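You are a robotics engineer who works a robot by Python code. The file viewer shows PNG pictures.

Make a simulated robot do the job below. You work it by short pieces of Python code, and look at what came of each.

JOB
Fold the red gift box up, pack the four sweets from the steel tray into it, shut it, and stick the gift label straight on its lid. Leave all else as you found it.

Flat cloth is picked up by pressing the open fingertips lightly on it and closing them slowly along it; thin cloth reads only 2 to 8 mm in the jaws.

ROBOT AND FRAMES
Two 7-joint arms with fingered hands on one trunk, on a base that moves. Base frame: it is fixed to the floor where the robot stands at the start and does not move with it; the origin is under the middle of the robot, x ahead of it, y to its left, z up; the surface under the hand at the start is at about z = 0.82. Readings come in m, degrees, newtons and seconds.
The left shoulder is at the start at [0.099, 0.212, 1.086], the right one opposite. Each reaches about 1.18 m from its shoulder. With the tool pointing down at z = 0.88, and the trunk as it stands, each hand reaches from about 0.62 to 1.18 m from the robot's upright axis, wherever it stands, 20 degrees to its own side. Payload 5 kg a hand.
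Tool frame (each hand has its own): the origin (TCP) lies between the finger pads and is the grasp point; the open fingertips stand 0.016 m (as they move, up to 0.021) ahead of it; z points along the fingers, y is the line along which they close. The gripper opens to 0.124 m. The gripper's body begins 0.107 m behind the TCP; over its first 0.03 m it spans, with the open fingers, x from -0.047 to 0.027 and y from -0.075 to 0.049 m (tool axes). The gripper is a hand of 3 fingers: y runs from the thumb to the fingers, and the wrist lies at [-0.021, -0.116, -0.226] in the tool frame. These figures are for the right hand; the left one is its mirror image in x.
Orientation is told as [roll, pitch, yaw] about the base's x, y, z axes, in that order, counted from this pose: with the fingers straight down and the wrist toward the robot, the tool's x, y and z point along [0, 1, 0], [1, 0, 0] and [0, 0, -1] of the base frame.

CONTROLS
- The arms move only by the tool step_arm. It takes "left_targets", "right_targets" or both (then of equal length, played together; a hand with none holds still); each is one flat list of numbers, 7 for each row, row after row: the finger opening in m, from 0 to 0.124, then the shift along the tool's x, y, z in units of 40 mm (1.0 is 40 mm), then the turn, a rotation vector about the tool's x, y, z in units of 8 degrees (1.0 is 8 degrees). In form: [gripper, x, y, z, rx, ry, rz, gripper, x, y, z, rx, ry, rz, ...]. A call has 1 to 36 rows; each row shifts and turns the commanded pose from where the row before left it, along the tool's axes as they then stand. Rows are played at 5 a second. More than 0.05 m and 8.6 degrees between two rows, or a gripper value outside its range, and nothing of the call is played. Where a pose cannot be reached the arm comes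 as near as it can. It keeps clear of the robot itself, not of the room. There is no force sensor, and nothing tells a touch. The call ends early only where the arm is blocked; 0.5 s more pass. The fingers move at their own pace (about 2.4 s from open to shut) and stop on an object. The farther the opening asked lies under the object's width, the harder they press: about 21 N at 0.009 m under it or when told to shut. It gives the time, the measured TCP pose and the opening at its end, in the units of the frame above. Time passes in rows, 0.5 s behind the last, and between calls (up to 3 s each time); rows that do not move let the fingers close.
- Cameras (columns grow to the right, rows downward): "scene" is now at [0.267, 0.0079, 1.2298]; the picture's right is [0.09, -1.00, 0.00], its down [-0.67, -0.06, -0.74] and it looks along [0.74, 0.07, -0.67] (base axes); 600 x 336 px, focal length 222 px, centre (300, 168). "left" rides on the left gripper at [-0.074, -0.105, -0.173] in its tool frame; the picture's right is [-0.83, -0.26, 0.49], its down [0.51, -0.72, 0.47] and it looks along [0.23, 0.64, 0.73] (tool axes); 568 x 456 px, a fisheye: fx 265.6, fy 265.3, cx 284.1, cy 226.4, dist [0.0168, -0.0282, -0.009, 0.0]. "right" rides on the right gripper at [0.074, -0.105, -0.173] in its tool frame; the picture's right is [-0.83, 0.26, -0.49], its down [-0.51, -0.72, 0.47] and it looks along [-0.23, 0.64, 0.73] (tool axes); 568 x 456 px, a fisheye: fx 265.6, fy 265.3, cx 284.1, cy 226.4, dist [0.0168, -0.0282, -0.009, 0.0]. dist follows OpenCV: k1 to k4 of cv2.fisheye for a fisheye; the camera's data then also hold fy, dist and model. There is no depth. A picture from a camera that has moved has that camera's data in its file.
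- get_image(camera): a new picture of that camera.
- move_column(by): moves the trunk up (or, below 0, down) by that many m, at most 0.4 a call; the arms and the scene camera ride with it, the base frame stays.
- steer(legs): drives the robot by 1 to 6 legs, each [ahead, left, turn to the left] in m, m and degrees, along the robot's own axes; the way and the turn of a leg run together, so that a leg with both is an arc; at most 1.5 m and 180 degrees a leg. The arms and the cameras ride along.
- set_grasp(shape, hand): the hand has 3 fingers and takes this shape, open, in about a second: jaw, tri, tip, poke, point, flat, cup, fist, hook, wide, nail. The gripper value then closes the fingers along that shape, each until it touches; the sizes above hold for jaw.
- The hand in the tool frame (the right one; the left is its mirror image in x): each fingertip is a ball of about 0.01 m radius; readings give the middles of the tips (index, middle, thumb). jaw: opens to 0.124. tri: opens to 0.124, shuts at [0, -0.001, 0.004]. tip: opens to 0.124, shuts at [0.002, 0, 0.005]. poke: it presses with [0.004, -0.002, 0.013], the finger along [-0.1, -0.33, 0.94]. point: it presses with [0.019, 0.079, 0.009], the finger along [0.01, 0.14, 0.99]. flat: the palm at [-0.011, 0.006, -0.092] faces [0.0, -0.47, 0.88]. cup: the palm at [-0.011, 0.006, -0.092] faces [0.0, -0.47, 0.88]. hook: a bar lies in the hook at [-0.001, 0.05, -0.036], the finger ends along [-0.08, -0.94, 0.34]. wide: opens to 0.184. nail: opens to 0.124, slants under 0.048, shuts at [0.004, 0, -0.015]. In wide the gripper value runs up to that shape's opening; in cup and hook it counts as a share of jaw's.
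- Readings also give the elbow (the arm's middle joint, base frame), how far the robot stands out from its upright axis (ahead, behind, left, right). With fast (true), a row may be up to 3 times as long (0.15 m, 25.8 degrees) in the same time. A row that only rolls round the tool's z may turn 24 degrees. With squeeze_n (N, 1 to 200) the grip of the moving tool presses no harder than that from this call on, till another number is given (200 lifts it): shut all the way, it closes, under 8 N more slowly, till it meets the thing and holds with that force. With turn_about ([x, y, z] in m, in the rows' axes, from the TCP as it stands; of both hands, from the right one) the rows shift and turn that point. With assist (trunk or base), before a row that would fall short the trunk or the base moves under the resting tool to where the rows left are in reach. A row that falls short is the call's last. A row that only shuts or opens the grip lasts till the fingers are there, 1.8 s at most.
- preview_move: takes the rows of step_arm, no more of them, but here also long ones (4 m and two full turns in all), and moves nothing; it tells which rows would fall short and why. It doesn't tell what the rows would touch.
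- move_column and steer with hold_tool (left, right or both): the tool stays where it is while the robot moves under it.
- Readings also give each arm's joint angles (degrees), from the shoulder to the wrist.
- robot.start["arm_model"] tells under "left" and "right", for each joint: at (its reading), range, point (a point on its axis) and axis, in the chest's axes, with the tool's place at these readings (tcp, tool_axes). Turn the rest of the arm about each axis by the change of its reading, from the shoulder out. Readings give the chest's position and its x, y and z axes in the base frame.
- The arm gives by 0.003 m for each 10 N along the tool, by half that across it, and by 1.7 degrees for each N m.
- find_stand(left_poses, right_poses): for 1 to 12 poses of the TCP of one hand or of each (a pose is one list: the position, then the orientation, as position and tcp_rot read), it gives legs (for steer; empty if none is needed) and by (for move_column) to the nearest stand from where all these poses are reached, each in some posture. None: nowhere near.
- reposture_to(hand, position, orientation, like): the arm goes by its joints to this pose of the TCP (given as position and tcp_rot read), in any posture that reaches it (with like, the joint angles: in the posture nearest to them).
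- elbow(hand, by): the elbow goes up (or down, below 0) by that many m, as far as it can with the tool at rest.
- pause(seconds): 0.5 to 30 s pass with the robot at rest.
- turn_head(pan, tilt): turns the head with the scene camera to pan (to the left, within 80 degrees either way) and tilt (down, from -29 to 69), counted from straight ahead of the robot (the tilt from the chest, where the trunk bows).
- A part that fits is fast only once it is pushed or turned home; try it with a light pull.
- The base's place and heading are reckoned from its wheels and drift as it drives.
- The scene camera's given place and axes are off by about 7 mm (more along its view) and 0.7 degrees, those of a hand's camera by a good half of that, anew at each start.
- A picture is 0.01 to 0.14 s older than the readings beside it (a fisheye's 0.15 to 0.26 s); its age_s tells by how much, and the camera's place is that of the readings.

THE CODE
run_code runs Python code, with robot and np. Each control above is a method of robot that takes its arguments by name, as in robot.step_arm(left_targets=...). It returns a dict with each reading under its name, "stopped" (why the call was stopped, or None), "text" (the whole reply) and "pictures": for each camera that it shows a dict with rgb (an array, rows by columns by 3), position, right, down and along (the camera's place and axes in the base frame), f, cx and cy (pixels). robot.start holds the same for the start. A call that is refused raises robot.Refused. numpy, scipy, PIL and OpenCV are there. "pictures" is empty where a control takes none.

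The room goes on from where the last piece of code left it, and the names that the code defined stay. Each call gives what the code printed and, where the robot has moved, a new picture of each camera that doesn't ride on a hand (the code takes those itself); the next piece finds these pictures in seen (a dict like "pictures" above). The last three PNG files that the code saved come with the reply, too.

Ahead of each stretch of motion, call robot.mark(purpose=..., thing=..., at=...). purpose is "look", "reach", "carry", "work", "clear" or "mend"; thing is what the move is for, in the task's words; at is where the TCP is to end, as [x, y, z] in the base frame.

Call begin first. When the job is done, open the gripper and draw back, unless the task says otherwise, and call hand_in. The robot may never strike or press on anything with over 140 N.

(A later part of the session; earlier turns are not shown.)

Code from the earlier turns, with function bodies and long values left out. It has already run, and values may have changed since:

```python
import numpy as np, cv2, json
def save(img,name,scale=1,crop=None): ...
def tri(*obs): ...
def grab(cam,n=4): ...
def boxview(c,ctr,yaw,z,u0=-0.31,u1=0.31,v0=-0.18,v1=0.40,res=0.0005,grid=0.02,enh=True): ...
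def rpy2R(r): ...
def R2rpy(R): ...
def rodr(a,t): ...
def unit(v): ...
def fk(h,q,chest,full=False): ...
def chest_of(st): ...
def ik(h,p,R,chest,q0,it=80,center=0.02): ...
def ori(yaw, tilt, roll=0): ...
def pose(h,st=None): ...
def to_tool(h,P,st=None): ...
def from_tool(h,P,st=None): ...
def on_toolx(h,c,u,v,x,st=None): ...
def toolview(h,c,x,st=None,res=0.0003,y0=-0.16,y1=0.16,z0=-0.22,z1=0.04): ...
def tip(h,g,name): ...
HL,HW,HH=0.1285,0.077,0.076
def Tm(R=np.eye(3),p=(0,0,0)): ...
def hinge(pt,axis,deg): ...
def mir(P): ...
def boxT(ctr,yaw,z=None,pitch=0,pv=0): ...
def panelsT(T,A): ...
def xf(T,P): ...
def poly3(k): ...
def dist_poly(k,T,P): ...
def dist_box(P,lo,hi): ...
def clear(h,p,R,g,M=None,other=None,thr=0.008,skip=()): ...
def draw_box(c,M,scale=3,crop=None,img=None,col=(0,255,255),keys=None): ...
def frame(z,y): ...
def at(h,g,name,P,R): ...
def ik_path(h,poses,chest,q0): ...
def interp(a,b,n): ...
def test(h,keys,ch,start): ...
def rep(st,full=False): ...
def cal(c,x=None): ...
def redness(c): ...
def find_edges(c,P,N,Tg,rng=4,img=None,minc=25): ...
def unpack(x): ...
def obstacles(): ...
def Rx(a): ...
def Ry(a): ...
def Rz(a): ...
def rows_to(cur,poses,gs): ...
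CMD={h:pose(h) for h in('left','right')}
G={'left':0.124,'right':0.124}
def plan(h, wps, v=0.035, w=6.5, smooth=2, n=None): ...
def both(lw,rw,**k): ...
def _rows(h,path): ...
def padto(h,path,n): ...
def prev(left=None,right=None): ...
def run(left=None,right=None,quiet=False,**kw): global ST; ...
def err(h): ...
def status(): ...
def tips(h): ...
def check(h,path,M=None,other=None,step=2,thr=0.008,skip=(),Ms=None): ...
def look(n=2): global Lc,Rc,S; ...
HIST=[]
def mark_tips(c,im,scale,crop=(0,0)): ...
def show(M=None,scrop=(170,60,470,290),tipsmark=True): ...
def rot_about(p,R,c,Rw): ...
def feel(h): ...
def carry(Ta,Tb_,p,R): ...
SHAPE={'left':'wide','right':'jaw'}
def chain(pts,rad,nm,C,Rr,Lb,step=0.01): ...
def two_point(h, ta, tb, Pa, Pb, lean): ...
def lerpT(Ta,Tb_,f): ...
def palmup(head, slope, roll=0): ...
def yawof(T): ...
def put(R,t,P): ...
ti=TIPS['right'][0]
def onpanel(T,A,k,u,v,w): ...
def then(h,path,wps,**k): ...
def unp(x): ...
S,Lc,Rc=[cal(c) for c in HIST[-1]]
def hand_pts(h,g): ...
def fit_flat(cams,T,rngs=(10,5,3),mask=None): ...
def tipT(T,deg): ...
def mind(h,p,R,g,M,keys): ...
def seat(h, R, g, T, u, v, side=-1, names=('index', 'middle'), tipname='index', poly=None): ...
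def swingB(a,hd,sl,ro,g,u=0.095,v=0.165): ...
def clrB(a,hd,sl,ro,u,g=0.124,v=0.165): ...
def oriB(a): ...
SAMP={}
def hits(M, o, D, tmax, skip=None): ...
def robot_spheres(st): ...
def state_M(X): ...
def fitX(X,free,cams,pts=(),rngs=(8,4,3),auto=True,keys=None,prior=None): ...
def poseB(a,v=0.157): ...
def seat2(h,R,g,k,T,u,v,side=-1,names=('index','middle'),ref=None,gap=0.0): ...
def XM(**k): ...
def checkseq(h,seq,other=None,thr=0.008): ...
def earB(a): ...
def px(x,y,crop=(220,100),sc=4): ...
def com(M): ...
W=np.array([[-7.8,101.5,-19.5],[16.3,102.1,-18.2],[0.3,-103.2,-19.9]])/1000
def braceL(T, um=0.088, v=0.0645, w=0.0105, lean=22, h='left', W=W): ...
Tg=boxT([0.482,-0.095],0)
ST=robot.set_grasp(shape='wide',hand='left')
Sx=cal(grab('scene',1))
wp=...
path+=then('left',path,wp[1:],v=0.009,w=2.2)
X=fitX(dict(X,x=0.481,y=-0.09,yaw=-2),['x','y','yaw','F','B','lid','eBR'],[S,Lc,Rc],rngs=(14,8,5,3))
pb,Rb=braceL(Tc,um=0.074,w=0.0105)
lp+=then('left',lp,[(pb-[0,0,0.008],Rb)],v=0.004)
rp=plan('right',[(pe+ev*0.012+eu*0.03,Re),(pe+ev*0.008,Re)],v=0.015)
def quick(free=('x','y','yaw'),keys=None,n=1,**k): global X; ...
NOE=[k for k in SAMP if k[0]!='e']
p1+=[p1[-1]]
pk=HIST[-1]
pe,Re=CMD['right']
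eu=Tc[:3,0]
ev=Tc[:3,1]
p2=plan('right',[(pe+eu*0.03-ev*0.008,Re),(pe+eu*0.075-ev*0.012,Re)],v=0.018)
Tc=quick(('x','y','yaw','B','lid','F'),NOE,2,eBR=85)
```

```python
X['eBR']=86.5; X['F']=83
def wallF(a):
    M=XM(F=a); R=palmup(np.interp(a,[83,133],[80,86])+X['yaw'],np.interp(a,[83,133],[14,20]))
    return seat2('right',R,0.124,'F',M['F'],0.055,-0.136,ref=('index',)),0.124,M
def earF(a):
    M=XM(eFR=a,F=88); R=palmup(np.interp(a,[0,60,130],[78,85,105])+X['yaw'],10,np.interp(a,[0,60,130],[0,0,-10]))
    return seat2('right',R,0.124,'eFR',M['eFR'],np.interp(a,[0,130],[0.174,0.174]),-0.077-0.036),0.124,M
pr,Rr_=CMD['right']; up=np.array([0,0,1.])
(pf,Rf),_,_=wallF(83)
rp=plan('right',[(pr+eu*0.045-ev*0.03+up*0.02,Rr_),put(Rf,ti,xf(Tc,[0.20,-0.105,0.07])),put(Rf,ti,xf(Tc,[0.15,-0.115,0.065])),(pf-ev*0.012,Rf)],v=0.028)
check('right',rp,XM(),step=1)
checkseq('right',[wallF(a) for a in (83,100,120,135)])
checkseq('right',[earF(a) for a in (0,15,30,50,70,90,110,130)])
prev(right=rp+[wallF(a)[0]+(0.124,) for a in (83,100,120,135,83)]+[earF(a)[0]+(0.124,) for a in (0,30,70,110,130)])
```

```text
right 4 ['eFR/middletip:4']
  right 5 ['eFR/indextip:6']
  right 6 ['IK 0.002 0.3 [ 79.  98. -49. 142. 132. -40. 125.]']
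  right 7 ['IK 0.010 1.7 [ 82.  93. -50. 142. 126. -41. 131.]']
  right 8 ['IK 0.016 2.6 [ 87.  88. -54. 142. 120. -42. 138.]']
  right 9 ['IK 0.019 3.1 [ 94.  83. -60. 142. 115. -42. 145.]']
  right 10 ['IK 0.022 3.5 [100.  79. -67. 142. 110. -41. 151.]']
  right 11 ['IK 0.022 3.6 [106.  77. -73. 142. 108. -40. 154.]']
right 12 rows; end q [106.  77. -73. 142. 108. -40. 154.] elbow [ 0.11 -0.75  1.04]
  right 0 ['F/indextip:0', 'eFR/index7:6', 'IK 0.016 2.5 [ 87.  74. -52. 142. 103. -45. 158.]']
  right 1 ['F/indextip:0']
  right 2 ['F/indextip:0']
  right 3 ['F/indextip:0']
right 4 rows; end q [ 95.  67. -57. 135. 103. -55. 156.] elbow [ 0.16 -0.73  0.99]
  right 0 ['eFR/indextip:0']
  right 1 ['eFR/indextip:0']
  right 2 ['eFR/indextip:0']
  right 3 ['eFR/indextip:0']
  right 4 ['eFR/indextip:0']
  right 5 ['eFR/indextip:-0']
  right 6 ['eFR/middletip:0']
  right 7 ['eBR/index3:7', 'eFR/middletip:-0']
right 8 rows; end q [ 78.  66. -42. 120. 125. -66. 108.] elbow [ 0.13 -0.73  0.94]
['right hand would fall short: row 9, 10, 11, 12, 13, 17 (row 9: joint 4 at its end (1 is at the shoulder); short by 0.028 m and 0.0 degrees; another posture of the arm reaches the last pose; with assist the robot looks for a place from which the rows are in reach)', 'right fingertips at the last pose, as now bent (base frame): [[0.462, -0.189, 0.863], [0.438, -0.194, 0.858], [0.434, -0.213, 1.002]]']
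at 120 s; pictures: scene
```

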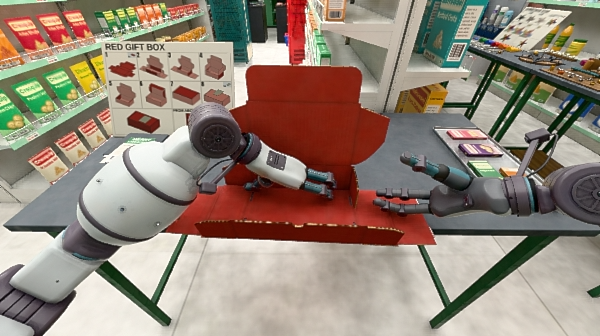

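```python
def wallF(a):
    M=XM(F=a); R=palmup(np.interp(a,[83,133],[87,88])+X['yaw'],24,np.interp(a,[83,133],[10,5]))
    return seat2('right',R,0.124,'F',M['F'],0.065,-0.137,ref=('index',)),0.124,M
def earF(a):
    M=XM(eFR=a,F=88); R=palmup(np.interp(a,[0,60,130],[84,88,102])+X['yaw'],10,np.interp(a,[0,60,130],[8,0,-10]))
    return seat2('right',R,0.124,'eFR',M['eFR'],np.interp(a,[0,130],[0.174,0.174]),-0.077-0.036),0.124,M
(pf,Rf),_,_=wallF(83)
rp=plan('right',[put(palmup(85,15,0),ti,xf(Tc,[0.235,-0.03,0.065])),put(Rf,ti,xf(Tc,[0.225,-0.105,0.07])),put(Rf,ti,xf(Tc,[0.15,-0.11,0.065])),(pf-ev*0.008,Rf)],v=0.028)
check('right',rp,XM(),step=1)
checkseq('right',[wallF(a) for a in (83,100,120,135)])
checkseq('right',[earF(a) for a in (0,15,30,50,70,90,110,130)])
prev(right=rp+[wallF(a)[0]+(0.124,) for a in (83,100,120,135,100,78)]+[earF(a)[0]+(0.124,) for a in (0,30,70,110,130)])
```

```text
right 13 rows; end q [ 94.  69. -52. 141. 106. -61. 169.] elbow [ 0.16 -0.73  1.  ]
  right 0 ['F/index4:0', 'eFR/index6:4']
  right 1 ['F/indextip:0', 'eFR/index6:7']
  right 2 ['F/indextip:0']
  right 3 ['F/indextip:0']
right 4 rows; end q [ 96.  65. -55. 133. 106. -63. 159.] elbow [ 0.18 -0.72  0.99]
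  right 0 ['eFR/index2:0']
  right 1 ['eFR/indextip:0']
  right 2 ['eFR/indextip:0']
  right 3 ['eFR/indextip:-0']
  right 4 ['eFR/indextip:0']
  right 5 ['eFR/indextip:0']
  right 6 ['eFR/middletip:0']
  right 7 ['eBR/index3:8', 'eFR/middletip:0']
right 8 rows; end q [ 76.  68. -40. 122. 124. -63. 111.] elbow [ 0.12 -0.73  0.95]
['every row is in reach', 'right fingertips at the last pose, as now bent (base frame): [[0.462, -0.19, 0.863], [0.438, -0.194, 0.858], [0.433, -0.213, 1.002]]']
at 120 s; pictures: scene
```

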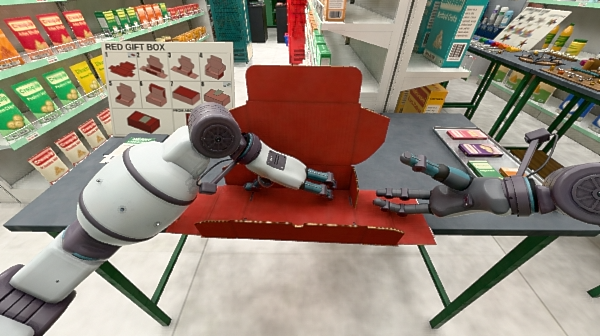

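```python
def wallF(a):
    M=XM(F=a); R=palmup(88+X['yaw'],23,np.interp(a,[83,133],[5,2]))
    return seat2('right',R,0.124,'F',M['F'],0.068,-0.137,ref=('index',)),0.124,M
(pf,Rf),_,_=wallF(83)
rp=plan('right',[put(palmup(85,15,0),ti,xf(Tc,[0.235,-0.03,0.065])),put(Rf,ti,xf(Tc,[0.225,-0.105,0.07])),put(Rf,ti,xf(Tc,[0.15,-0.11,0.065])),(pf-ev*0.008,Rf)],v=0.028)
check('right',rp,XM(),step=1)
robot.mark(purpose='reach',thing='front wall of the red gift box',at=[float(v) for v in pf])
ok=run(right=rp,quiet=True)
if ok:
    p1=plan('right',[wallF(a)[0] for a in (90,105,120,136)],v=0.013); p1+=[p1[-1]]
    robot.mark(purpose='work',thing='front wall of the red gift box (bend past upright)',at=[float(v) for v in p1[-1][0]])
    run(right=p1,quiet=True); look(1); pk=HIST[-1]
    (pe,Re),_,_=earF(0)
    p2=plan('right',[wallF(a)[0] for a in (120,100,80)]+[(pe-ev*0.008,Re)],v=0.022)
    robot.mark(purpose='reach',thing='front right ear of the red gift box',at=[float(v) for v in pe])
    run(right=p2)
    fitX(dict(X,F=132),['x','y','yaw','F'],list(pk),keys=['F','eFR','eFL','oR','iR','lid','tuck','dR'])
    Tc=quick(('x','y','yaw','B','lid','F'),[k for k in SAMP if k!='eBR'],2,F=88); show(XM(),(220,100,470,290))
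```

```text
right 13 rows; end q [ 90.  70. -49. 142. 105. -61. 163.] elbow [ 0.14 -0.74  0.99]
left t 127.7 p [0.547, -0.06, 0.8147] err mm [-0.8  1.1  8. ] deg [-0.3 -0.2  0.4] w 0.1833 q [80, 35, -40, 119, 71, -79, -43] el [0.28, 0.38, 0.82]
right t 127.7 p [0.3803, -0.2709, 0.9268] err mm [ 1.4 -0.7  0.1] deg [ 0.2 -0.  -0.1] w 0.1216 q [67, 93, -43, 135, 140, -44, 118] el [-0.01, -0.78, 1.1]
{'x': 0.4836, 'y': -0.0864, 'yaw': -2.2, 'F': 75.8, 'B': 83.7, 'lid': 0.7, 'eBR': 86.5} med 0.34 {'F': 41, 'eFR': 10, 'eFL': 10, 'oR': 23, 'iR': 33, 'lid': 4, 'tuck': 55, 'dR': 63}
{'x': 0.4835, 'y': -0.088, 'yaw': -2.0, 'F': 93.3, 'B': 82.4, 'lid': 1.9, 'eBR': 86.5} med 0.23 {'base': 37, 'F': 101, 'B': 12, 'lid': 5, 'tuck': 79, 'oR': 23, 'iR': 58, 'dR': 73, 'eFR': 30, 'eFL': 23, 'oL': 10, 'iL': 17, 'eBL': 2, 'dL': 17}
at 128 s; pictures: scene, s.png, l.png, r.png
```

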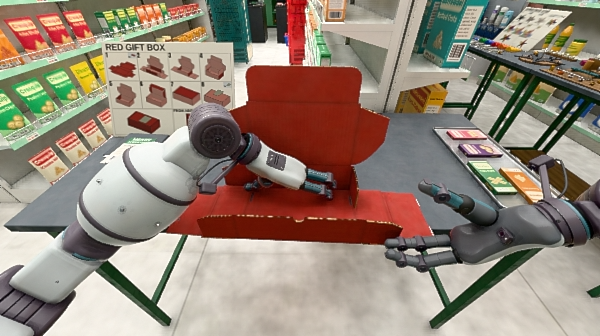

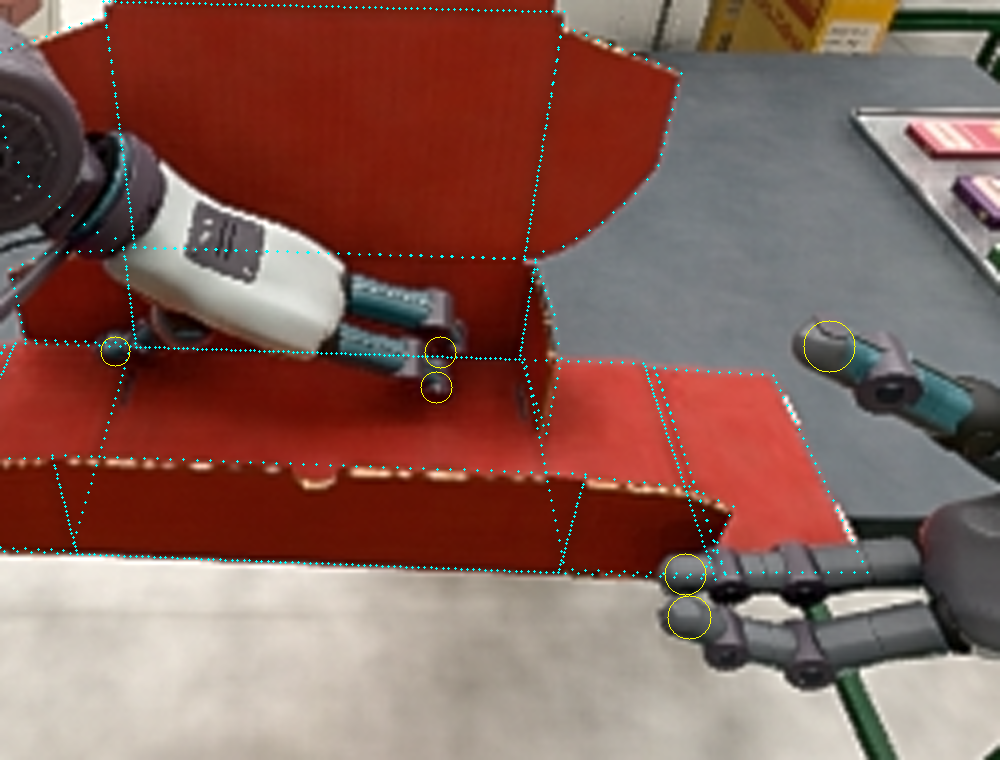

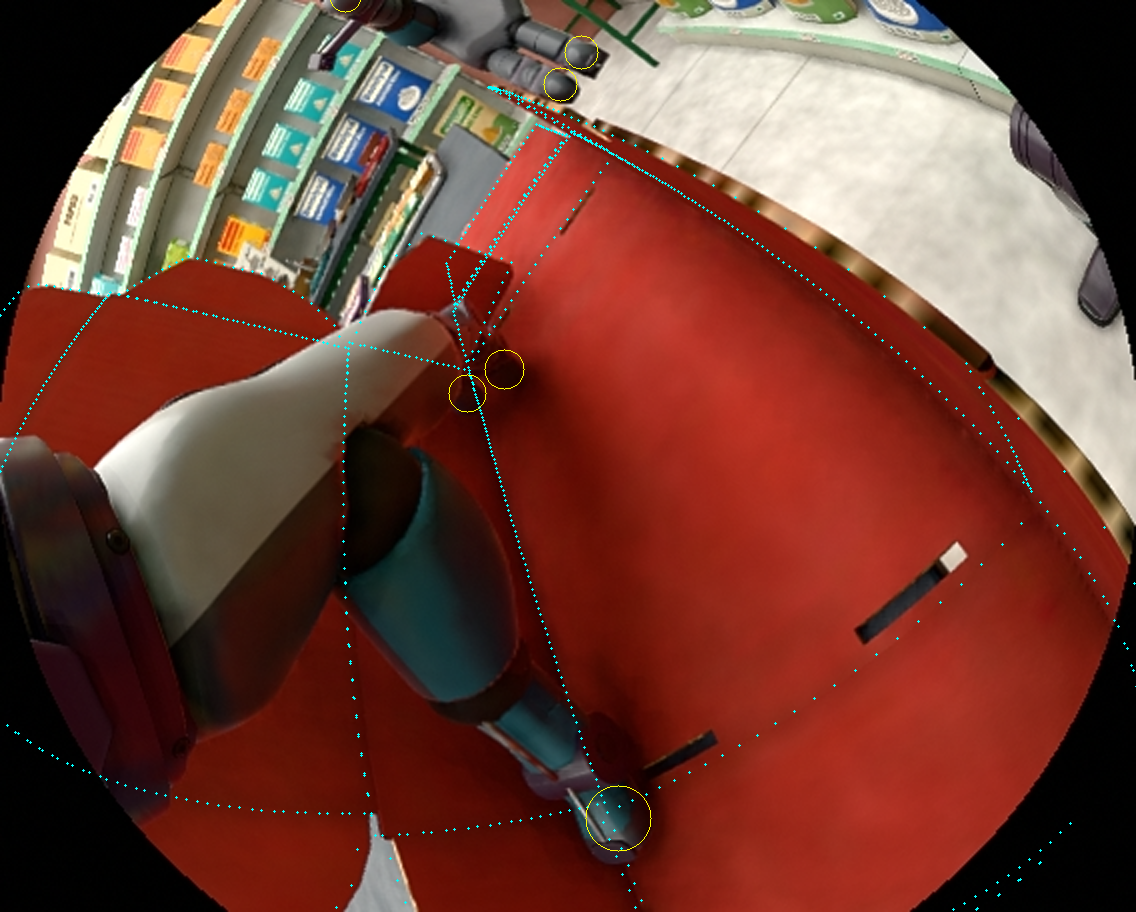

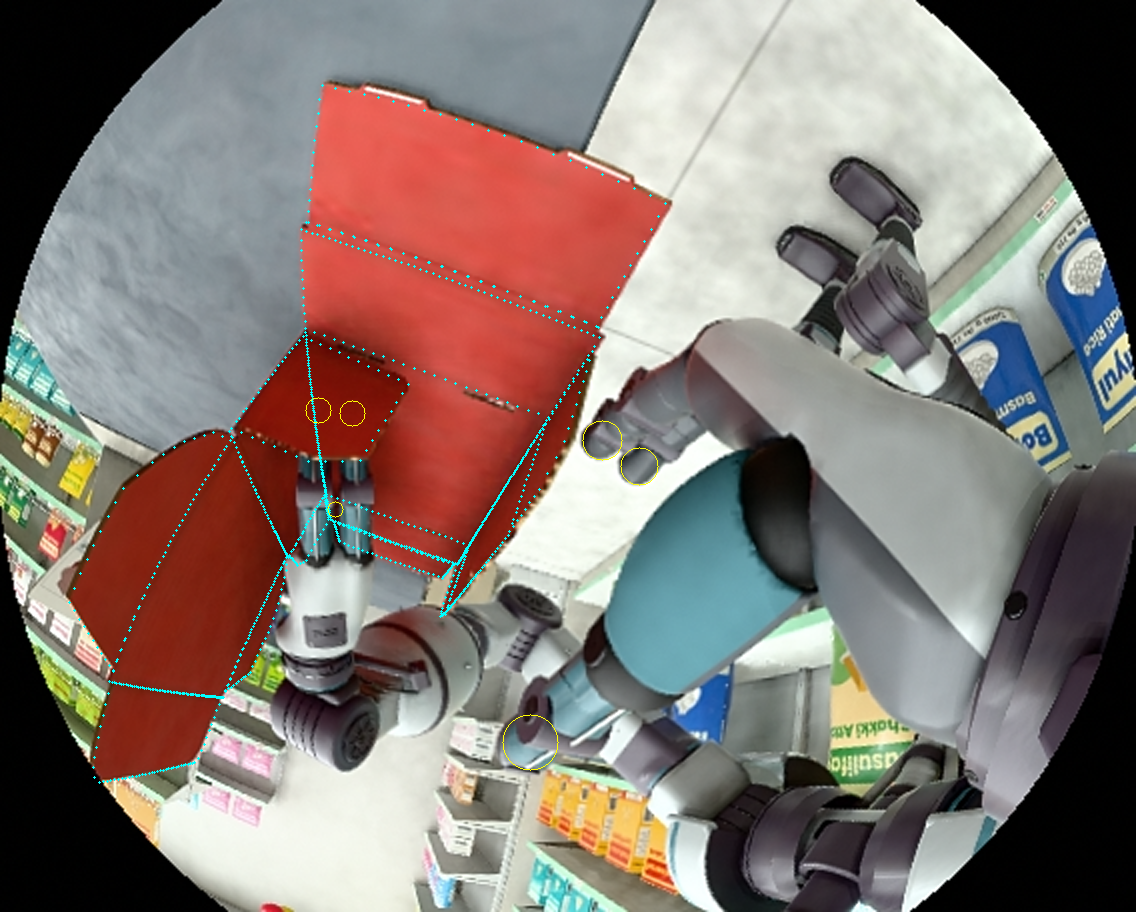

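```python
eu=Tc[:3,0]; ev=Tc[:3,1]
def earF(a):
    M=XM(eFR=a,F=np.interp(a,[0,15,40,90,130],[93,96,93,92,89])); R=palmup(np.interp(a,[0,60,130],[84,88,102])+X['yaw'],10,np.interp(a,[0,60,130],[8,0,-10]))
    return seat2('right',R,0.124,'eFR',M['eFR'],np.interp(a,[0,130],[0.177,0.174]),-0.077-0.034),0.124,M
robot.mark(purpose='work',thing='front right ear of the red gift box (fold in)',at=[float(v) for v in earF(128)[0][0]])
run(right=plan('right',[earF(a)[0] for a in (0,15,32,50)],v=0.008,w=5),quiet=True)
X0=dict(X); Tc=quick(('x','y','yaw'),['base','oR','iR','lid','tuck','dR','oL','iL'],eFR=48)
if abs(X['yaw']-X0['yaw'])<2 and np.hypot(X['x']-X0['x'],X['y']-X0['y'])<0.005:
    p1=plan('right',[earF(a)[0] for a in (70,90,110,129)],v=0.012,w=6); p1+=[p1[-1]]
    run(right=p1,quiet=True); look(1); pk=HIST[-1]
    pe,Re=CMD['right']
    p2=plan('right',[(pe+eu*0.03+ev*0.004,Re),(pe+eu*0.075-ev*0.004,Re)],v=0.018)
    robot.mark(purpose='clear',thing='front right ear of the red gift box',at=[float(v) for v in p2[-1][0]])
    run(right=p2)
    Tc=quick(('x','y','yaw','B','lid','F'),NOE,2,eFR=85,F=90); show(XM(),(220,100,470,290))
    save(np.hstack([draw_box(pk[0],XM(eFR=128),5,(300,160,420,280),keys=['eFR']),draw_box(S,XM(),5,(300,160,420,280),keys=[]),draw_box(Lc,XM(),3,(170,20,370,220),keys=['eFR','eBR'])]),'l.png')
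else: show(XM(),(220,100,470,290))
```

```text
{'x': 0.4836, 'y': -0.087, 'yaw': -2.1, 'F': 93.3, 'B': 82.4, 'lid': 1.9, 'eBR': 86.5, 'eFR': 48.0} med 0.29 {'base': 37, 'oR': 27, 'iR': 33, 'lid': 7, 'tuck': 86, 'dR': 73, 'oL': 11, 'iL': 18}
left t 133.8 p [0.5471, -0.0602, 0.8146] err mm [-0.7  0.9  7.9] deg [-0.3 -0.1  0.4] w 0.1836 q [80, 35, -40, 119, 71, -78, -43] el [0.27, 0.38, 0.82]
right t 133.8 p [0.4386, -0.28, 0.9293] err mm [0.8 0.4 2.3] deg [ 0.4 -0.1 -0.3] w 0.1226 q [71, 76, -38, 119, 133, -65, 99] el [0.08, -0.76, 0.99]
{'x': 0.4836, 'y': -0.0868, 'yaw': -2.0, 'F': 87.8, 'B': 84.5, 'lid': -0.6, 'eBR': 86.5, 'eFR': 85.0} med 0.24 {'base': 37, 'F': 103, 'B': 12, 'lid': 14, 'tuck': 86, 'oR': 27, 'iR': 35, 'dR': 72, 'oL': 11, 'iL': 20, 'dL': 30}
at 134 s; pictures: scene, s.png, r.png, l.png
```

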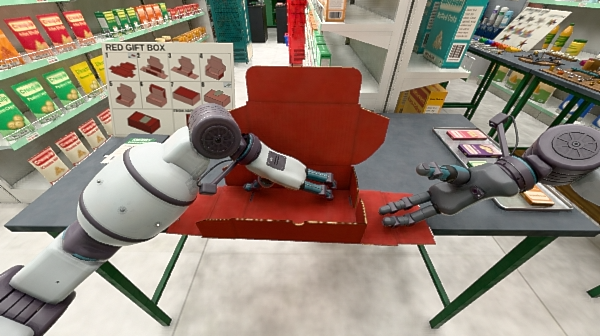

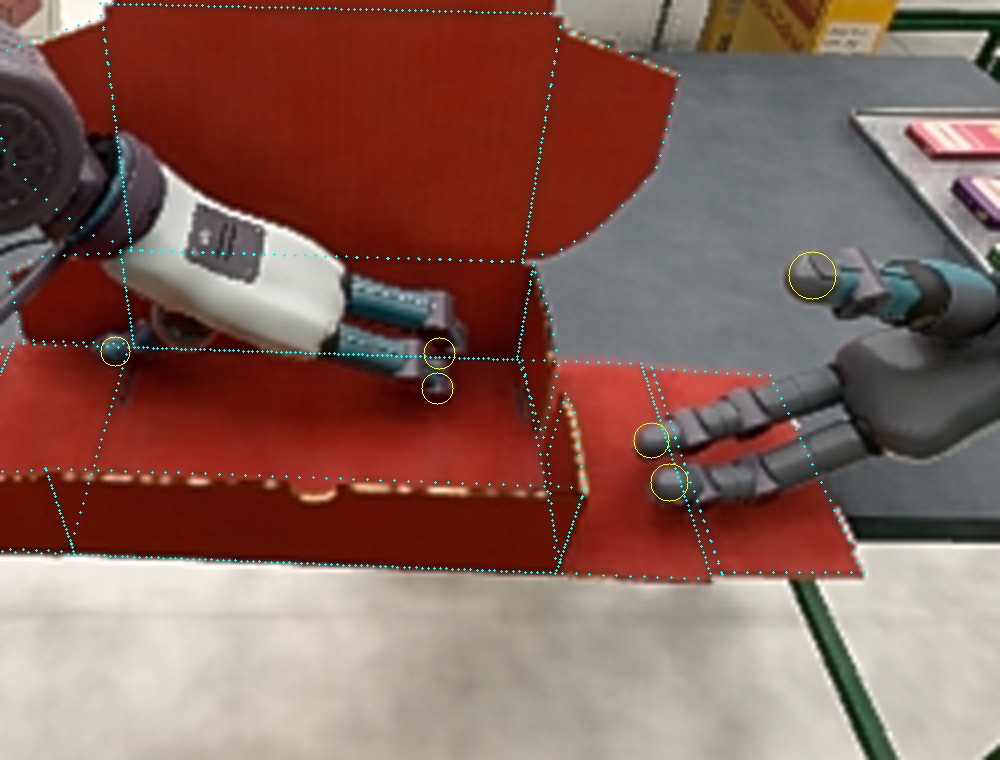

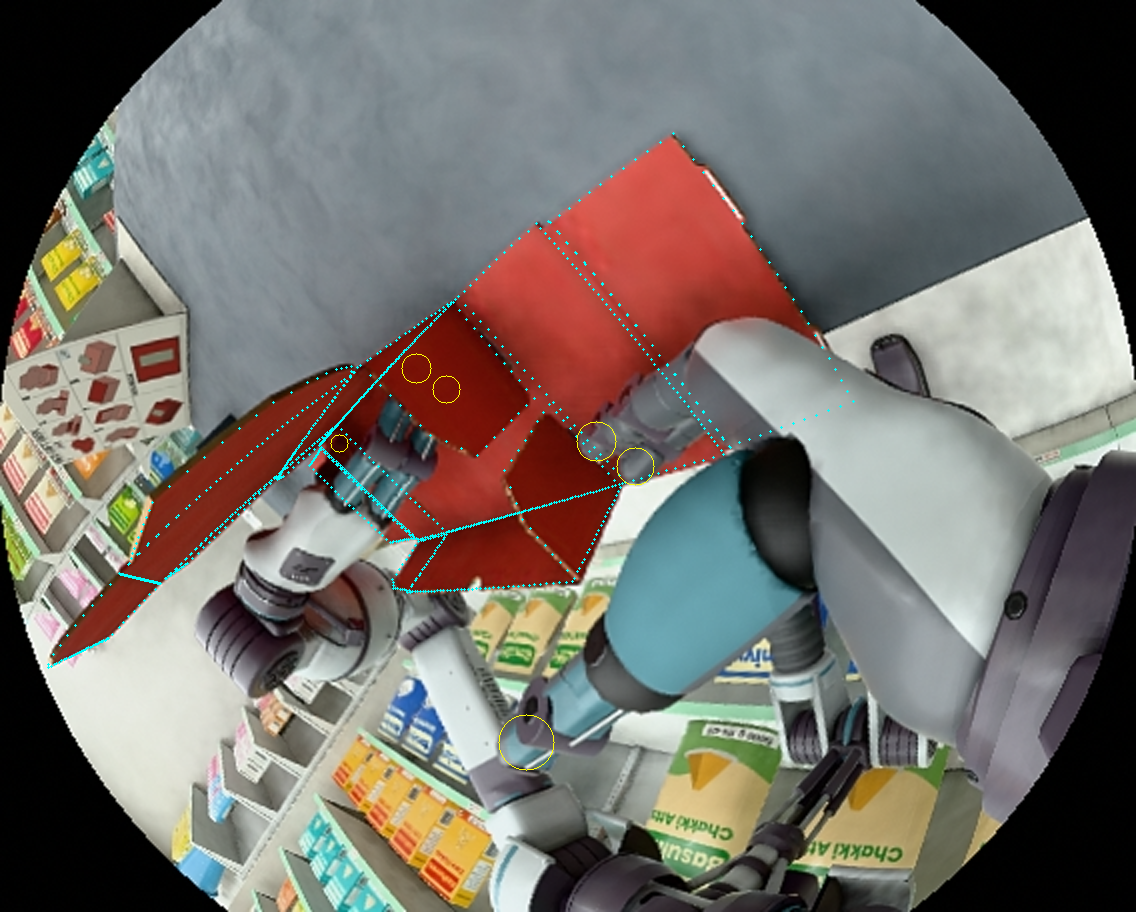

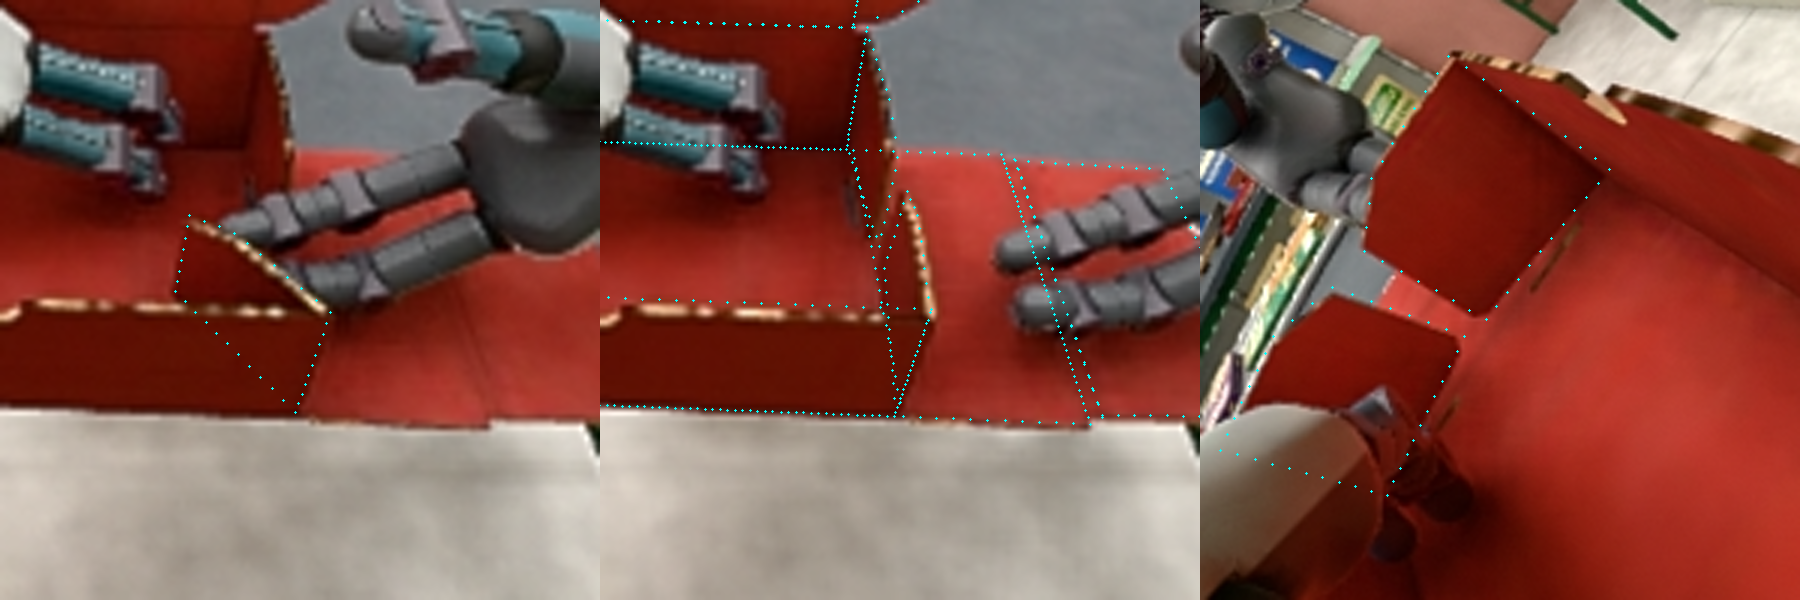

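```python
X.update(F=88,B=84,lid=0,eBR=86,eFR=85); eu=Tc[:3,0]; ev=Tc[:3,1]
def sideM(S_,th,psi): 
    e={k+S_:max(X.get(k+S_,0),min(90,th+2)) for k in('eB','eF')}
    return XM(**{'o'+S_:th,'r'+S_:psi},**e)
def lift(h,th,psi,hd,tl,ro,g,u,v):
    S_='R' if h=='right' else 'L'; s=1 if h=='right' else -1
    M=sideM(S_,th,psi); R=ori(s*hd+X['yaw'],tl,s*ro)
    return seat2(h,R,g,'i'+S_,M['i'+S_],s*u,v),g,M
def wrap(h,psi,r,wt,v=0.002,th=90,roll=0,press=0.0):
    # fingertips on the inner panel at r from its crease, thumb tip on the outer wall at height wt
    S_='R' if h=='right' else 'L'; s=1 if h=='right' else -1
    M=sideM(S_,th,psi)
    Pf=xf(M['i'+S_],[s*(0.211+r),v,-0.0115+press]); Pt=xf(M['o'+S_],[s*(HL+wt),v,-0.0115+press])
    d=np.linalg.norm(Pf-Pt); g=d-0.0205
    tf=tip(h,max(g,0),'fingers'); tt=tip(h,max(g,0),'thumb'); tf=np.array([tf[0],tf[1],tf[2]]); tt=np.array([tf[0],tt[1],tt[2]])
    p,R=two_point(h,tt,tf,Pt,Pf,roll)
    return (p,R),g,M
LS=[(0,0,70,62,0,.124,.268,-.066),(15,0,70,62,0,.124,.268,-.064),(35,0,72,58,0,.124,.268,-.06),(55,0,76,52,0,.11,.268,-.05),(72,0,82,46,0,.095,.268,-.03),(90,0,88,40,0,.085,.268,-.01),(90,25,90,38,0,.08,.268,0),(90,50,90,36,0,.075,.268,0.002)]
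seq=[lift('right',*a) for a in LS]+[wrap('right',*a) for a in ((75,.056,.052),(90,.056,.05),(110,.056,.048),(130,.055,.044),(150,.052,.038),(165,.05,.034),(180,.048,.03))]
pH3,RH3=two_point('left',W[2],W[0],xf(Tc,[-.21,0.02,0.0105]),xf(Tc,[-.005,0.012,0.0105]),12)
checkseq('right',seq,[(pH3,RH3,0.184)],thr=0.006)
for (p,R),g,M in seq: print(round(g,3),R2rpy(R).round(0),xf(np.linalg.inv(Tc),np.array([tip('right',g,n) for n in('index','middle','thumb')])@R.T+p).round(3).tolist())
print(clear('left',pH3,RH3,0.184,XM(),thr=0.012))
```

```text
right 0 ['iR/middle2:0', 'IK 0.078 13.9 [ 158.  114. -145.  123.  162.  -46. -106.]']
  right 1 ['iR/middle2:0', 'IK 0.063 11.1 [ 162.  116. -145.  124.  162.  -47. -102.]']
  right 2 ['iR/middle2:0', 'IK 0.039 7.5 [ 166.  112. -145.  125.  162.  -46.  -97.]']
  right 3 ['iR/indextip:0', 'IK 0.024 6.0 [ 168.  103. -145.  127.  162.  -42.  -93.]']
  right 4 ['iR/indextip:0', 'IK 0.039 7.9 [ 168.   92. -145.  127.  162.  -38.  -90.]']
  right 5 ['iR/indextip:-0']
  right 6 ['iR/indextip:0']
  right 7 ['iR/indextip:-0']
  right 8 ['eFR/thumbtip:5', 'oR/thumbtip:1', 'iR/indextip:0']
  right 9 ['eFR/thumbtip:5', 'oR/thumbtip:1', 'iR/indextip:0']
  right 10 ['eFR/thumbtip:5', 'oR/thumbtip:1', 'iR/indextip:0']
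  right 11 ['eFR/thumbtip:4', 'oR/thumbtip:0', 'iR/indextip:0']
  right 12 ['eFR/thumbtip:4', 'oR/thumbtip:0', 'iR/indextip:0']
  right 13 ['eFR/thumbtip:4', 'oR/thumbtip:0', 'iR/indextip:0']
  right 14 ['eBR/middletip:3', 'eFR/indextip:3', 'oR/thumbtip:0', 'iR/indextip:0']
right 15 rows; end q [109.  58. -70. 120. 102. -68. -30.] elbow [ 0.24 -0.68  1.01]
0.124 [  0. -62.  68.] [[0.265, -0.077, -0.026], [0.271, -0.055, -0.026], [0.332, -0.093, -0.153]]
0.124 [  0. -62.  68.] [[0.265, -0.075, 0.017], [0.272, -0.053, 0.017], [0.333, -0.091, -0.11]]
0.124 [  0. -58.  70.] [[0.247, -0.072, 0.07], [0.253, -0.048, 0.069], [0.324, -0.088, -0.052]]
0.11 [  0. -52.  74.] [[0.217, -0.062, 0.107], [0.222, -0.038, 0.107], [0.298, -0.073, 0.005]]
0.095 [  0. -46.  80.] [[0.182, -0.042, 0.129], [0.185, -0.018, 0.129], [0.264, -0.045, 0.047]]
0.085 [  0. -40.  86.] [[0.139, -0.022, 0.139], [0.14, 0.002, 0.14], [0.221, -0.016, 0.073]]
0.08 [ -0. -38.  88.] [[0.113, -0.012, 0.138], [0.113, 0.012, 0.139], [0.193, -0.004, 0.078]]
0.075 [  0. -36.  88.] [[0.089, -0.01, 0.127], [0.089, 0.014, 0.128], [0.167, -0.001, 0.073]]
0.066 [ -0. -41.  88.] [[0.074, -0.01, 0.107], [0.074, 0.014, 0.107], [0.14, -0.002, 0.052]]
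0.063 [ -0. -32.  88.] [[0.069, -0.01, 0.092], [0.068, 0.014, 0.093], [0.14, -0.002, 0.05]]
0.056 [  0. -19.  88.] [[0.067, -0.01, 0.071], [0.067, 0.014, 0.072], [0.14, -0.002, 0.048]]
0.047 [ 0. -8. 88.] [[0.074, -0.01, 0.052], [0.074, 0.014, 0.053], [0.14, -0.002, 0.044]]
0.033 [ 0. -2. 88.] [[0.087, -0.01, 0.039], [0.087, 0.014, 0.039], [0.14, -0.002, 0.038]]
0.021 [-0.  1. 88.] [[0.099, -0.01, 0.032], [0.099, 0.014, 0.032], [0.14, -0.002, 0.034]]
0.009 [ 0.  1. 88.] [[0.111, -0.01, 0.029], [0.111, 0.014, 0.029], [0.14, -0.002, 0.03]]
['table/thumbtip:-1', 'base/indextip:-3', 'oL/thumbtip:-3', 'sL/thumbtip:-3', 'iL/thumbtip:-3']
at 134 s; pictures: none, as the robot has not moved
```

```python
def fing(h,head,slope,roll):
    R=palmup(head,slope,roll)
    if h=='left':
        Mx=np.diag([1,-1,1.]); R=Mx@R@np.diag([-1,1,1.])
    return Rz(X['yaw'])@R
def lift(h,th,psi,hd,sl,ro,g,u,v):
    S_='R' if h=='right' else 'L'; s=1 if h=='right' else -1
    M=sideM(S_,th,psi); R=fing(h,hd,sl,ro)
    return seat2(h,R,g,'i'+S_,M['i'+S_],s*u,v,ref=('index',)),g,M
LS=[(0,0,82,20,-75,.124,.266,-.058),(15,0,82,21,-85,.124,.266,-.056),(35,0,83,24,-105,.124,.266,-.05),(55,0,85,28,-130,.11,.268,-.04),(72,0,87,32,-155,.095,.268,-.028),(90,0,89,36,-175,.085,.268,-.014),(90,25,90,38,-180,.08,.268,-0.01),(90,50,90,38,-180,.075,.268,-0.01)]
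seq1=[lift('right',*a) for a in LS]
seq2=[wrap('right',*a) for a in ((75,.056,.056),(90,.056,.052),(110,.056,.048),(130,.055,.044),(150,.052,.038),(165,.05,.034),(180,.048,.03))]
(p0,R0_),_,_=seq1[0]
pr,Rr_=CMD['right']
wp=[put(fing('right',92,15,-30),ti,xf(Tc,[0.265,-0.06,0.05])),put(fing('right',85,20,-65),ti,xf(Tc,[0.29,-0.11,0.025])),(p0-ev*0.045+eu*0.015-up*0.006,R0_),(p0-up*0.006,R0_)]
rp=plan('right',wp,v=0.022,w=7)
check('right',rp,XM(),[(pH3,RH3,0.184)],step=1)
checkseq('right',seq1+seq2[:2],[(pH3,RH3,0.184)],thr=0.006)
for (p,R),g,M in seq1+seq2[:1]: print(round(g,3),R2rpy(R).round(0),xf(np.linalg.inv(Tc),np.array([tip('right',g,n) for n in('index','middle','thumb')])@R.T+p).round(3).tolist())
full=rp+then('right',rp,[s[0]+(s[1],) for s in seq1+seq2],v=0.02)
prev(right=full)
```

```text
right 14 ['iR/index3:7']
  right 15 ['iR/index3:5']
right 16 rows; end q [ 128.  103. -122.  131.  149.  -23.    7.] elbow [-0.11 -0.77  1.06]
  right 0 ['iR/index3:0']
  right 1 ['table/middle2:4', 'iR/index2:0']
  right 2 ['iR/indextip:0']
  right 3 ['iR/indextip:0']
  right 4 ['iR/indextip:0']
  right 5 ['iR/indextip:0']
  right 6 ['iR/indextip:0']
  right 7 ['iR/indextip:0']
  right 8 ['eFR/thumbtip:5', 'oR/thumbtip:1', 'iR/indextip:0']
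  right 9 ['eFR/thumbtip:5', 'oR/thumbtip:1', 'iR/indextip:0']
right 10 rows; end q [ 85.  61. -47. 118. 124. -53. -51.] elbow [ 0.18 -0.7   0.94]
0.124 [74. 19.  1.] [[0.266, -0.058, -0.021], [0.272, -0.065, -0.043], [0.276, -0.197, 0.019]]
0.124 [71. 10.  3.] [[0.265, -0.056, 0.021], [0.272, -0.059, -0.001], [0.283, -0.199, 0.039]]
0.124 [63. -7. 12.] [[0.247, -0.05, 0.07], [0.256, -0.045, 0.048], [0.287, -0.187, 0.047]]
0.11 [ 48. -25.  29.] [[0.218, -0.04, 0.108], [0.227, -0.025, 0.092], [0.283, -0.136, 0.049]]
0.095 [ 26. -36.  55.] [[0.182, -0.028, 0.129], [0.188, -0.006, 0.121], [0.263, -0.071, 0.06]]
0.085 [  5. -38.  81.] [[0.139, -0.014, 0.14], [0.141, 0.01, 0.139], [0.224, -0.016, 0.076]]
0.08 [  0. -36.  88.] [[0.113, -0.01, 0.139], [0.113, 0.014, 0.14], [0.195, -0.002, 0.082]]
0.075 [  0. -36.  88.] [[0.089, -0.01, 0.127], [0.089, 0.014, 0.128], [0.167, -0.002, 0.073]]
0.063 [ -0. -39.  88.] [[0.074, -0.01, 0.107], [0.074, 0.014, 0.107], [0.14, -0.002, 0.056]]
['right hand would fall short: row 15, 16, 17, 18, 19 (row 15: joint 1, 3, 5 at its end (1 is at the shoulder); short by 0.027 m and 12.0 degrees; another posture of the arm reaches the last pose; with assist the robot looks for a place from which the rows are in reach)', 'right fingertips at the last pose, as now bent (base frame): [[0.472, -0.141, 0.851], [0.497, -0.141, 0.85], [0.475, -0.284, 0.854]]']
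at 134 s; pictures: scene
```

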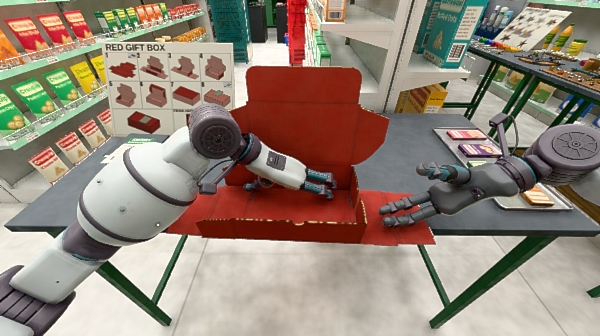

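```python
LS=[(0,0,88,22,-25,.124,.266,-.060),(15,0,89,22,-30,.124,.266,-.056),(35,0,94,25,-50,.124,.268,-.04),(55,0,97,30,-85,.124,.268,-.025),(72,0,97,34,-120,.105,.268,-.014),(90,0,95,38,-152,.09,.268,-.01),(90,25,92,38,-173,.08,.268,-0.01),(90,50,90,38,-180,.075,.268,-0.01)]
seq1=[lift('right',*a) for a in LS]
(p0,R0_),_,_=seq1[0]
wp=[put(fing('right',95,15,-15),ti,xf(Tc,[0.275,-0.06,0.048])),put(R0_,ti,xf(Tc,[0.305,-0.095,0.02])),(p0-ev*0.03+eu*0.022-up*0.008,R0_),(p0-up*0.006,R0_)]
rp=plan('right',wp,v=0.022,w=7)
check('right',rp,XM(),[(pH3,RH3,0.184)],step=1)
checkseq('right',seq1+seq2[:2],[(pH3,RH3,0.184)],thr=0.006)
full=rp+then('right',rp,[s[0]+(s[1],) for s in seq1+seq2],v=0.02)
prev(right=full)
for i,(q,e,ea) in enumerate(ik_path('right',[a[:2] for a in full],chest_of(ST),ST['right_joint angles'])):
    if i%5==0: print(i,q.round(0),round(e,4),fk('right',q,chest_of(ST),True)[2][3].round(2))
```

```text
right 12 ['iR/index3:5']
right 13 rows; end q [ 85.  98. -67. 130. 129. -41.  82.] elbow [-0.04 -0.77  1.12]
  right 0 ['iR/index3:0']
  right 1 ['iR/index2:-0']
  right 2 ['iR/indextip:0']
  right 3 ['iR/indextip:0']
  right 4 ['iR/indextip:0']
  right 5 ['iR/indextip:0']
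  right 6 ['iR/middletip:0']
  right 7 ['iR/indextip:0']
  right 8 ['eFR/thumbtip:5', 'oR/thumbtip:1', 'iR/indextip:0']
  right 9 ['eFR/thumbtip:5', 'oR/thumbtip:1', 'iR/indextip:0']
right 10 rows; end q [ 79.  58. -39. 118. 120. -57. -48.] elbow [ 0.18 -0.69  0.91]
['every row is in reach', 'right fingertips at the last pose, as now bent (base frame): [[0.472, -0.141, 0.851], [0.497, -0.141, 0.85], [0.475, -0.284, 0.854]]']
0 [ 59.  73. -22. 119. 129. -70. 103.] 0.0 [ 0.06 -0.75  0.96]
5 [ 15.  70.  28. 126. 122. -75. 101.] 0.0 [-0.05 -0.75  0.93]
10 [  1.  65.  33. 132. 110. -67.  96.] 0.0 [-0.11 -0.74  0.92]
15 [ 11.  69.  29. 131. 112. -67.  94.] 0.0 [-0.07 -0.75  0.93]
20 [ 23.  66.  23. 130. 112. -69.  68.] 0.0 [-0.04 -0.74  0.9 ]
25 [ 34.  59.  16. 128. 111. -69.  37.] 0.0 [-0.   -0.71  0.85]
30 [ 47.  53.   6. 122. 113. -72.   6.] 0.0 [ 0.06 -0.68  0.81]
35 [ 59.  48.  -5. 118. 114. -75. -23.] 0.0 [ 0.13 -0.65  0.8 ]
40 [ 63.  42. -12. 117. 112. -73. -44.] 0.0 [ 0.17 -0.61  0.78]
45 [ 91.  54. -47. 120. 102. -71. -32.] 0.0 [ 0.23 -0.67  0.93]
at 134 s; pictures: scene
```

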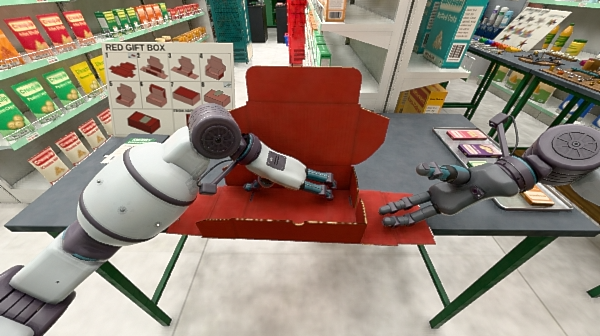

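```python
pH3,RH3=two_point('left',W[2],W[0],xf(Tc,[-.20,0.022,0.0105]),xf(Tc,[.005,0.012,0.0105]),12)
p,R=CMD['left']
lp=plan('left',[(p+up*0.016-ev*0.004,R),(pH3+up*0.010,RH3)],v=0.02); lp+=then('left',lp,[(pH3-up*0.008,RH3)],v=0.005)
check('left',lp,XM(),rp,step=1,skip=('table','base','oL','sL','iL'))
robot.mark(purpose='reach',thing='right side wall of the red gift box (from beneath)',at=[float(v) for v in rp[-1][0]])
run(lp,rp); feel('left'); print(xf(np.linalg.inv(Tc),tips('right')).round(4))
BASEK=['base','F','lid','tuck','dR','dL','oL','iL','B','eFL']
X0=dict(X); Tc=quick(('x','y','yaw'),BASEK+['iR','oR'])
if abs(X['yaw']-X0['yaw'])<1.5 and np.hypot(X['x']-X0['x'],X['y']-X0['y'])<0.004:
    robot.mark(purpose='work',thing='right side wall of the red gift box (fold up and roll over)',at=[float(v) for v in seq2[-1][0][0]])
    run(right=plan('right',[s[0]+(s[1],) for s in seq1[:4]],v=0.016,w=6.5))
    Tc=quick(('x','y','yaw','oR','rR','F','B'),BASEK+['iR','oR'],oR=55,rR=0)
show(XM(),(220,100,470,290))
```

```text
left 0 ['B/thumbtip:5', 'eBL/thumbtip:4']
left 11 rows; end q [ 89.  50. -52. 120.  85. -70. -37.] elbow [0.25 0.48 0.9 ]
left t 136.9 p [0.5123, 0.0093, 0.8121] err mm [0.6 0.6 7.1] deg [-0.1 -0.1  0.2] w 0.1837 q [78, 42, -36, 120, 80, -83, -38] el [0.24, 0.43, 0.83]
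right t 136.9 p [0.3794, -0.3483, 0.8564] err mm [ 1.5 -0.9  0.1] deg [0.1 0.1 0.1] w 0.1226 q [61, 100, -46, 130, 135, -37, 77] el [-0.03, -0.77, 1.15]
  cmd z 0.8050 err [0.6 0.6 7.1] [-0.1 -0.1  0.2] tips [0.8312 0.8337 0.8309] [[-8.7, 101.0, -20.1], [14.6, 101.8, -17.7], [0.9, -104.3, -20.3]]
[[ 0.2657 -0.0588 -0.0269]
 [ 0.2678 -0.0808 -0.0372]
 [ 0.2577 -0.1232  0.101 ]]
{'x': 0.4817, 'y': -0.0868, 'yaw': -1.6, 'F': 88.0, 'B': 84.0, 'lid': 0.0, 'eBR': 86.0, 'eFR': 85.0} med 0.3 {'base': 38, 'F': 109, 'lid': 6, 'tuck': 55, 'dR': 71, 'dL': 32, 'oL': 11, 'iL': 38, 'B': 11, 'eFL': 39, 'iR': 56, 'oR': 37}
left t 140.1 p [0.5128, 0.0091, 0.8126] err mm [1.1 0.4 7.6] deg [-0.  -0.   0.2] w 0.1839 q [78, 42, -36, 120, 80, -83, -38] el [0.24, 0.43, 0.83]
right t 140.1 p [0.3847, -0.3322, 0.9384] err mm [ 0.4 -1.9 -0.1] deg [0.  0.2 0.1] w 0.123 q [76, 96, -49, 129, 143, -40, 16] el [-0.02, -0.78, 1.12]
{'x': 0.4819, 'y': -0.0857, 'yaw': -1.6, 'F': 87.0, 'B': 84.6, 'lid': 0.0, 'eBR': 86.0, 'eFR': 85.0, 'oR': 47.8, 'rR': 16.0} med 0.39 {'base': 74, 'F': 105, 'lid': 6, 'tuck': 87, 'dR': 79, 'dL': 34, 'oL': 21, 'iL': 38, 'B': 5, 'eFL': 41, 'iR': 72, 'oR': 27}
at 140 s; pictures: scene, s.png, l.png, r.png
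```

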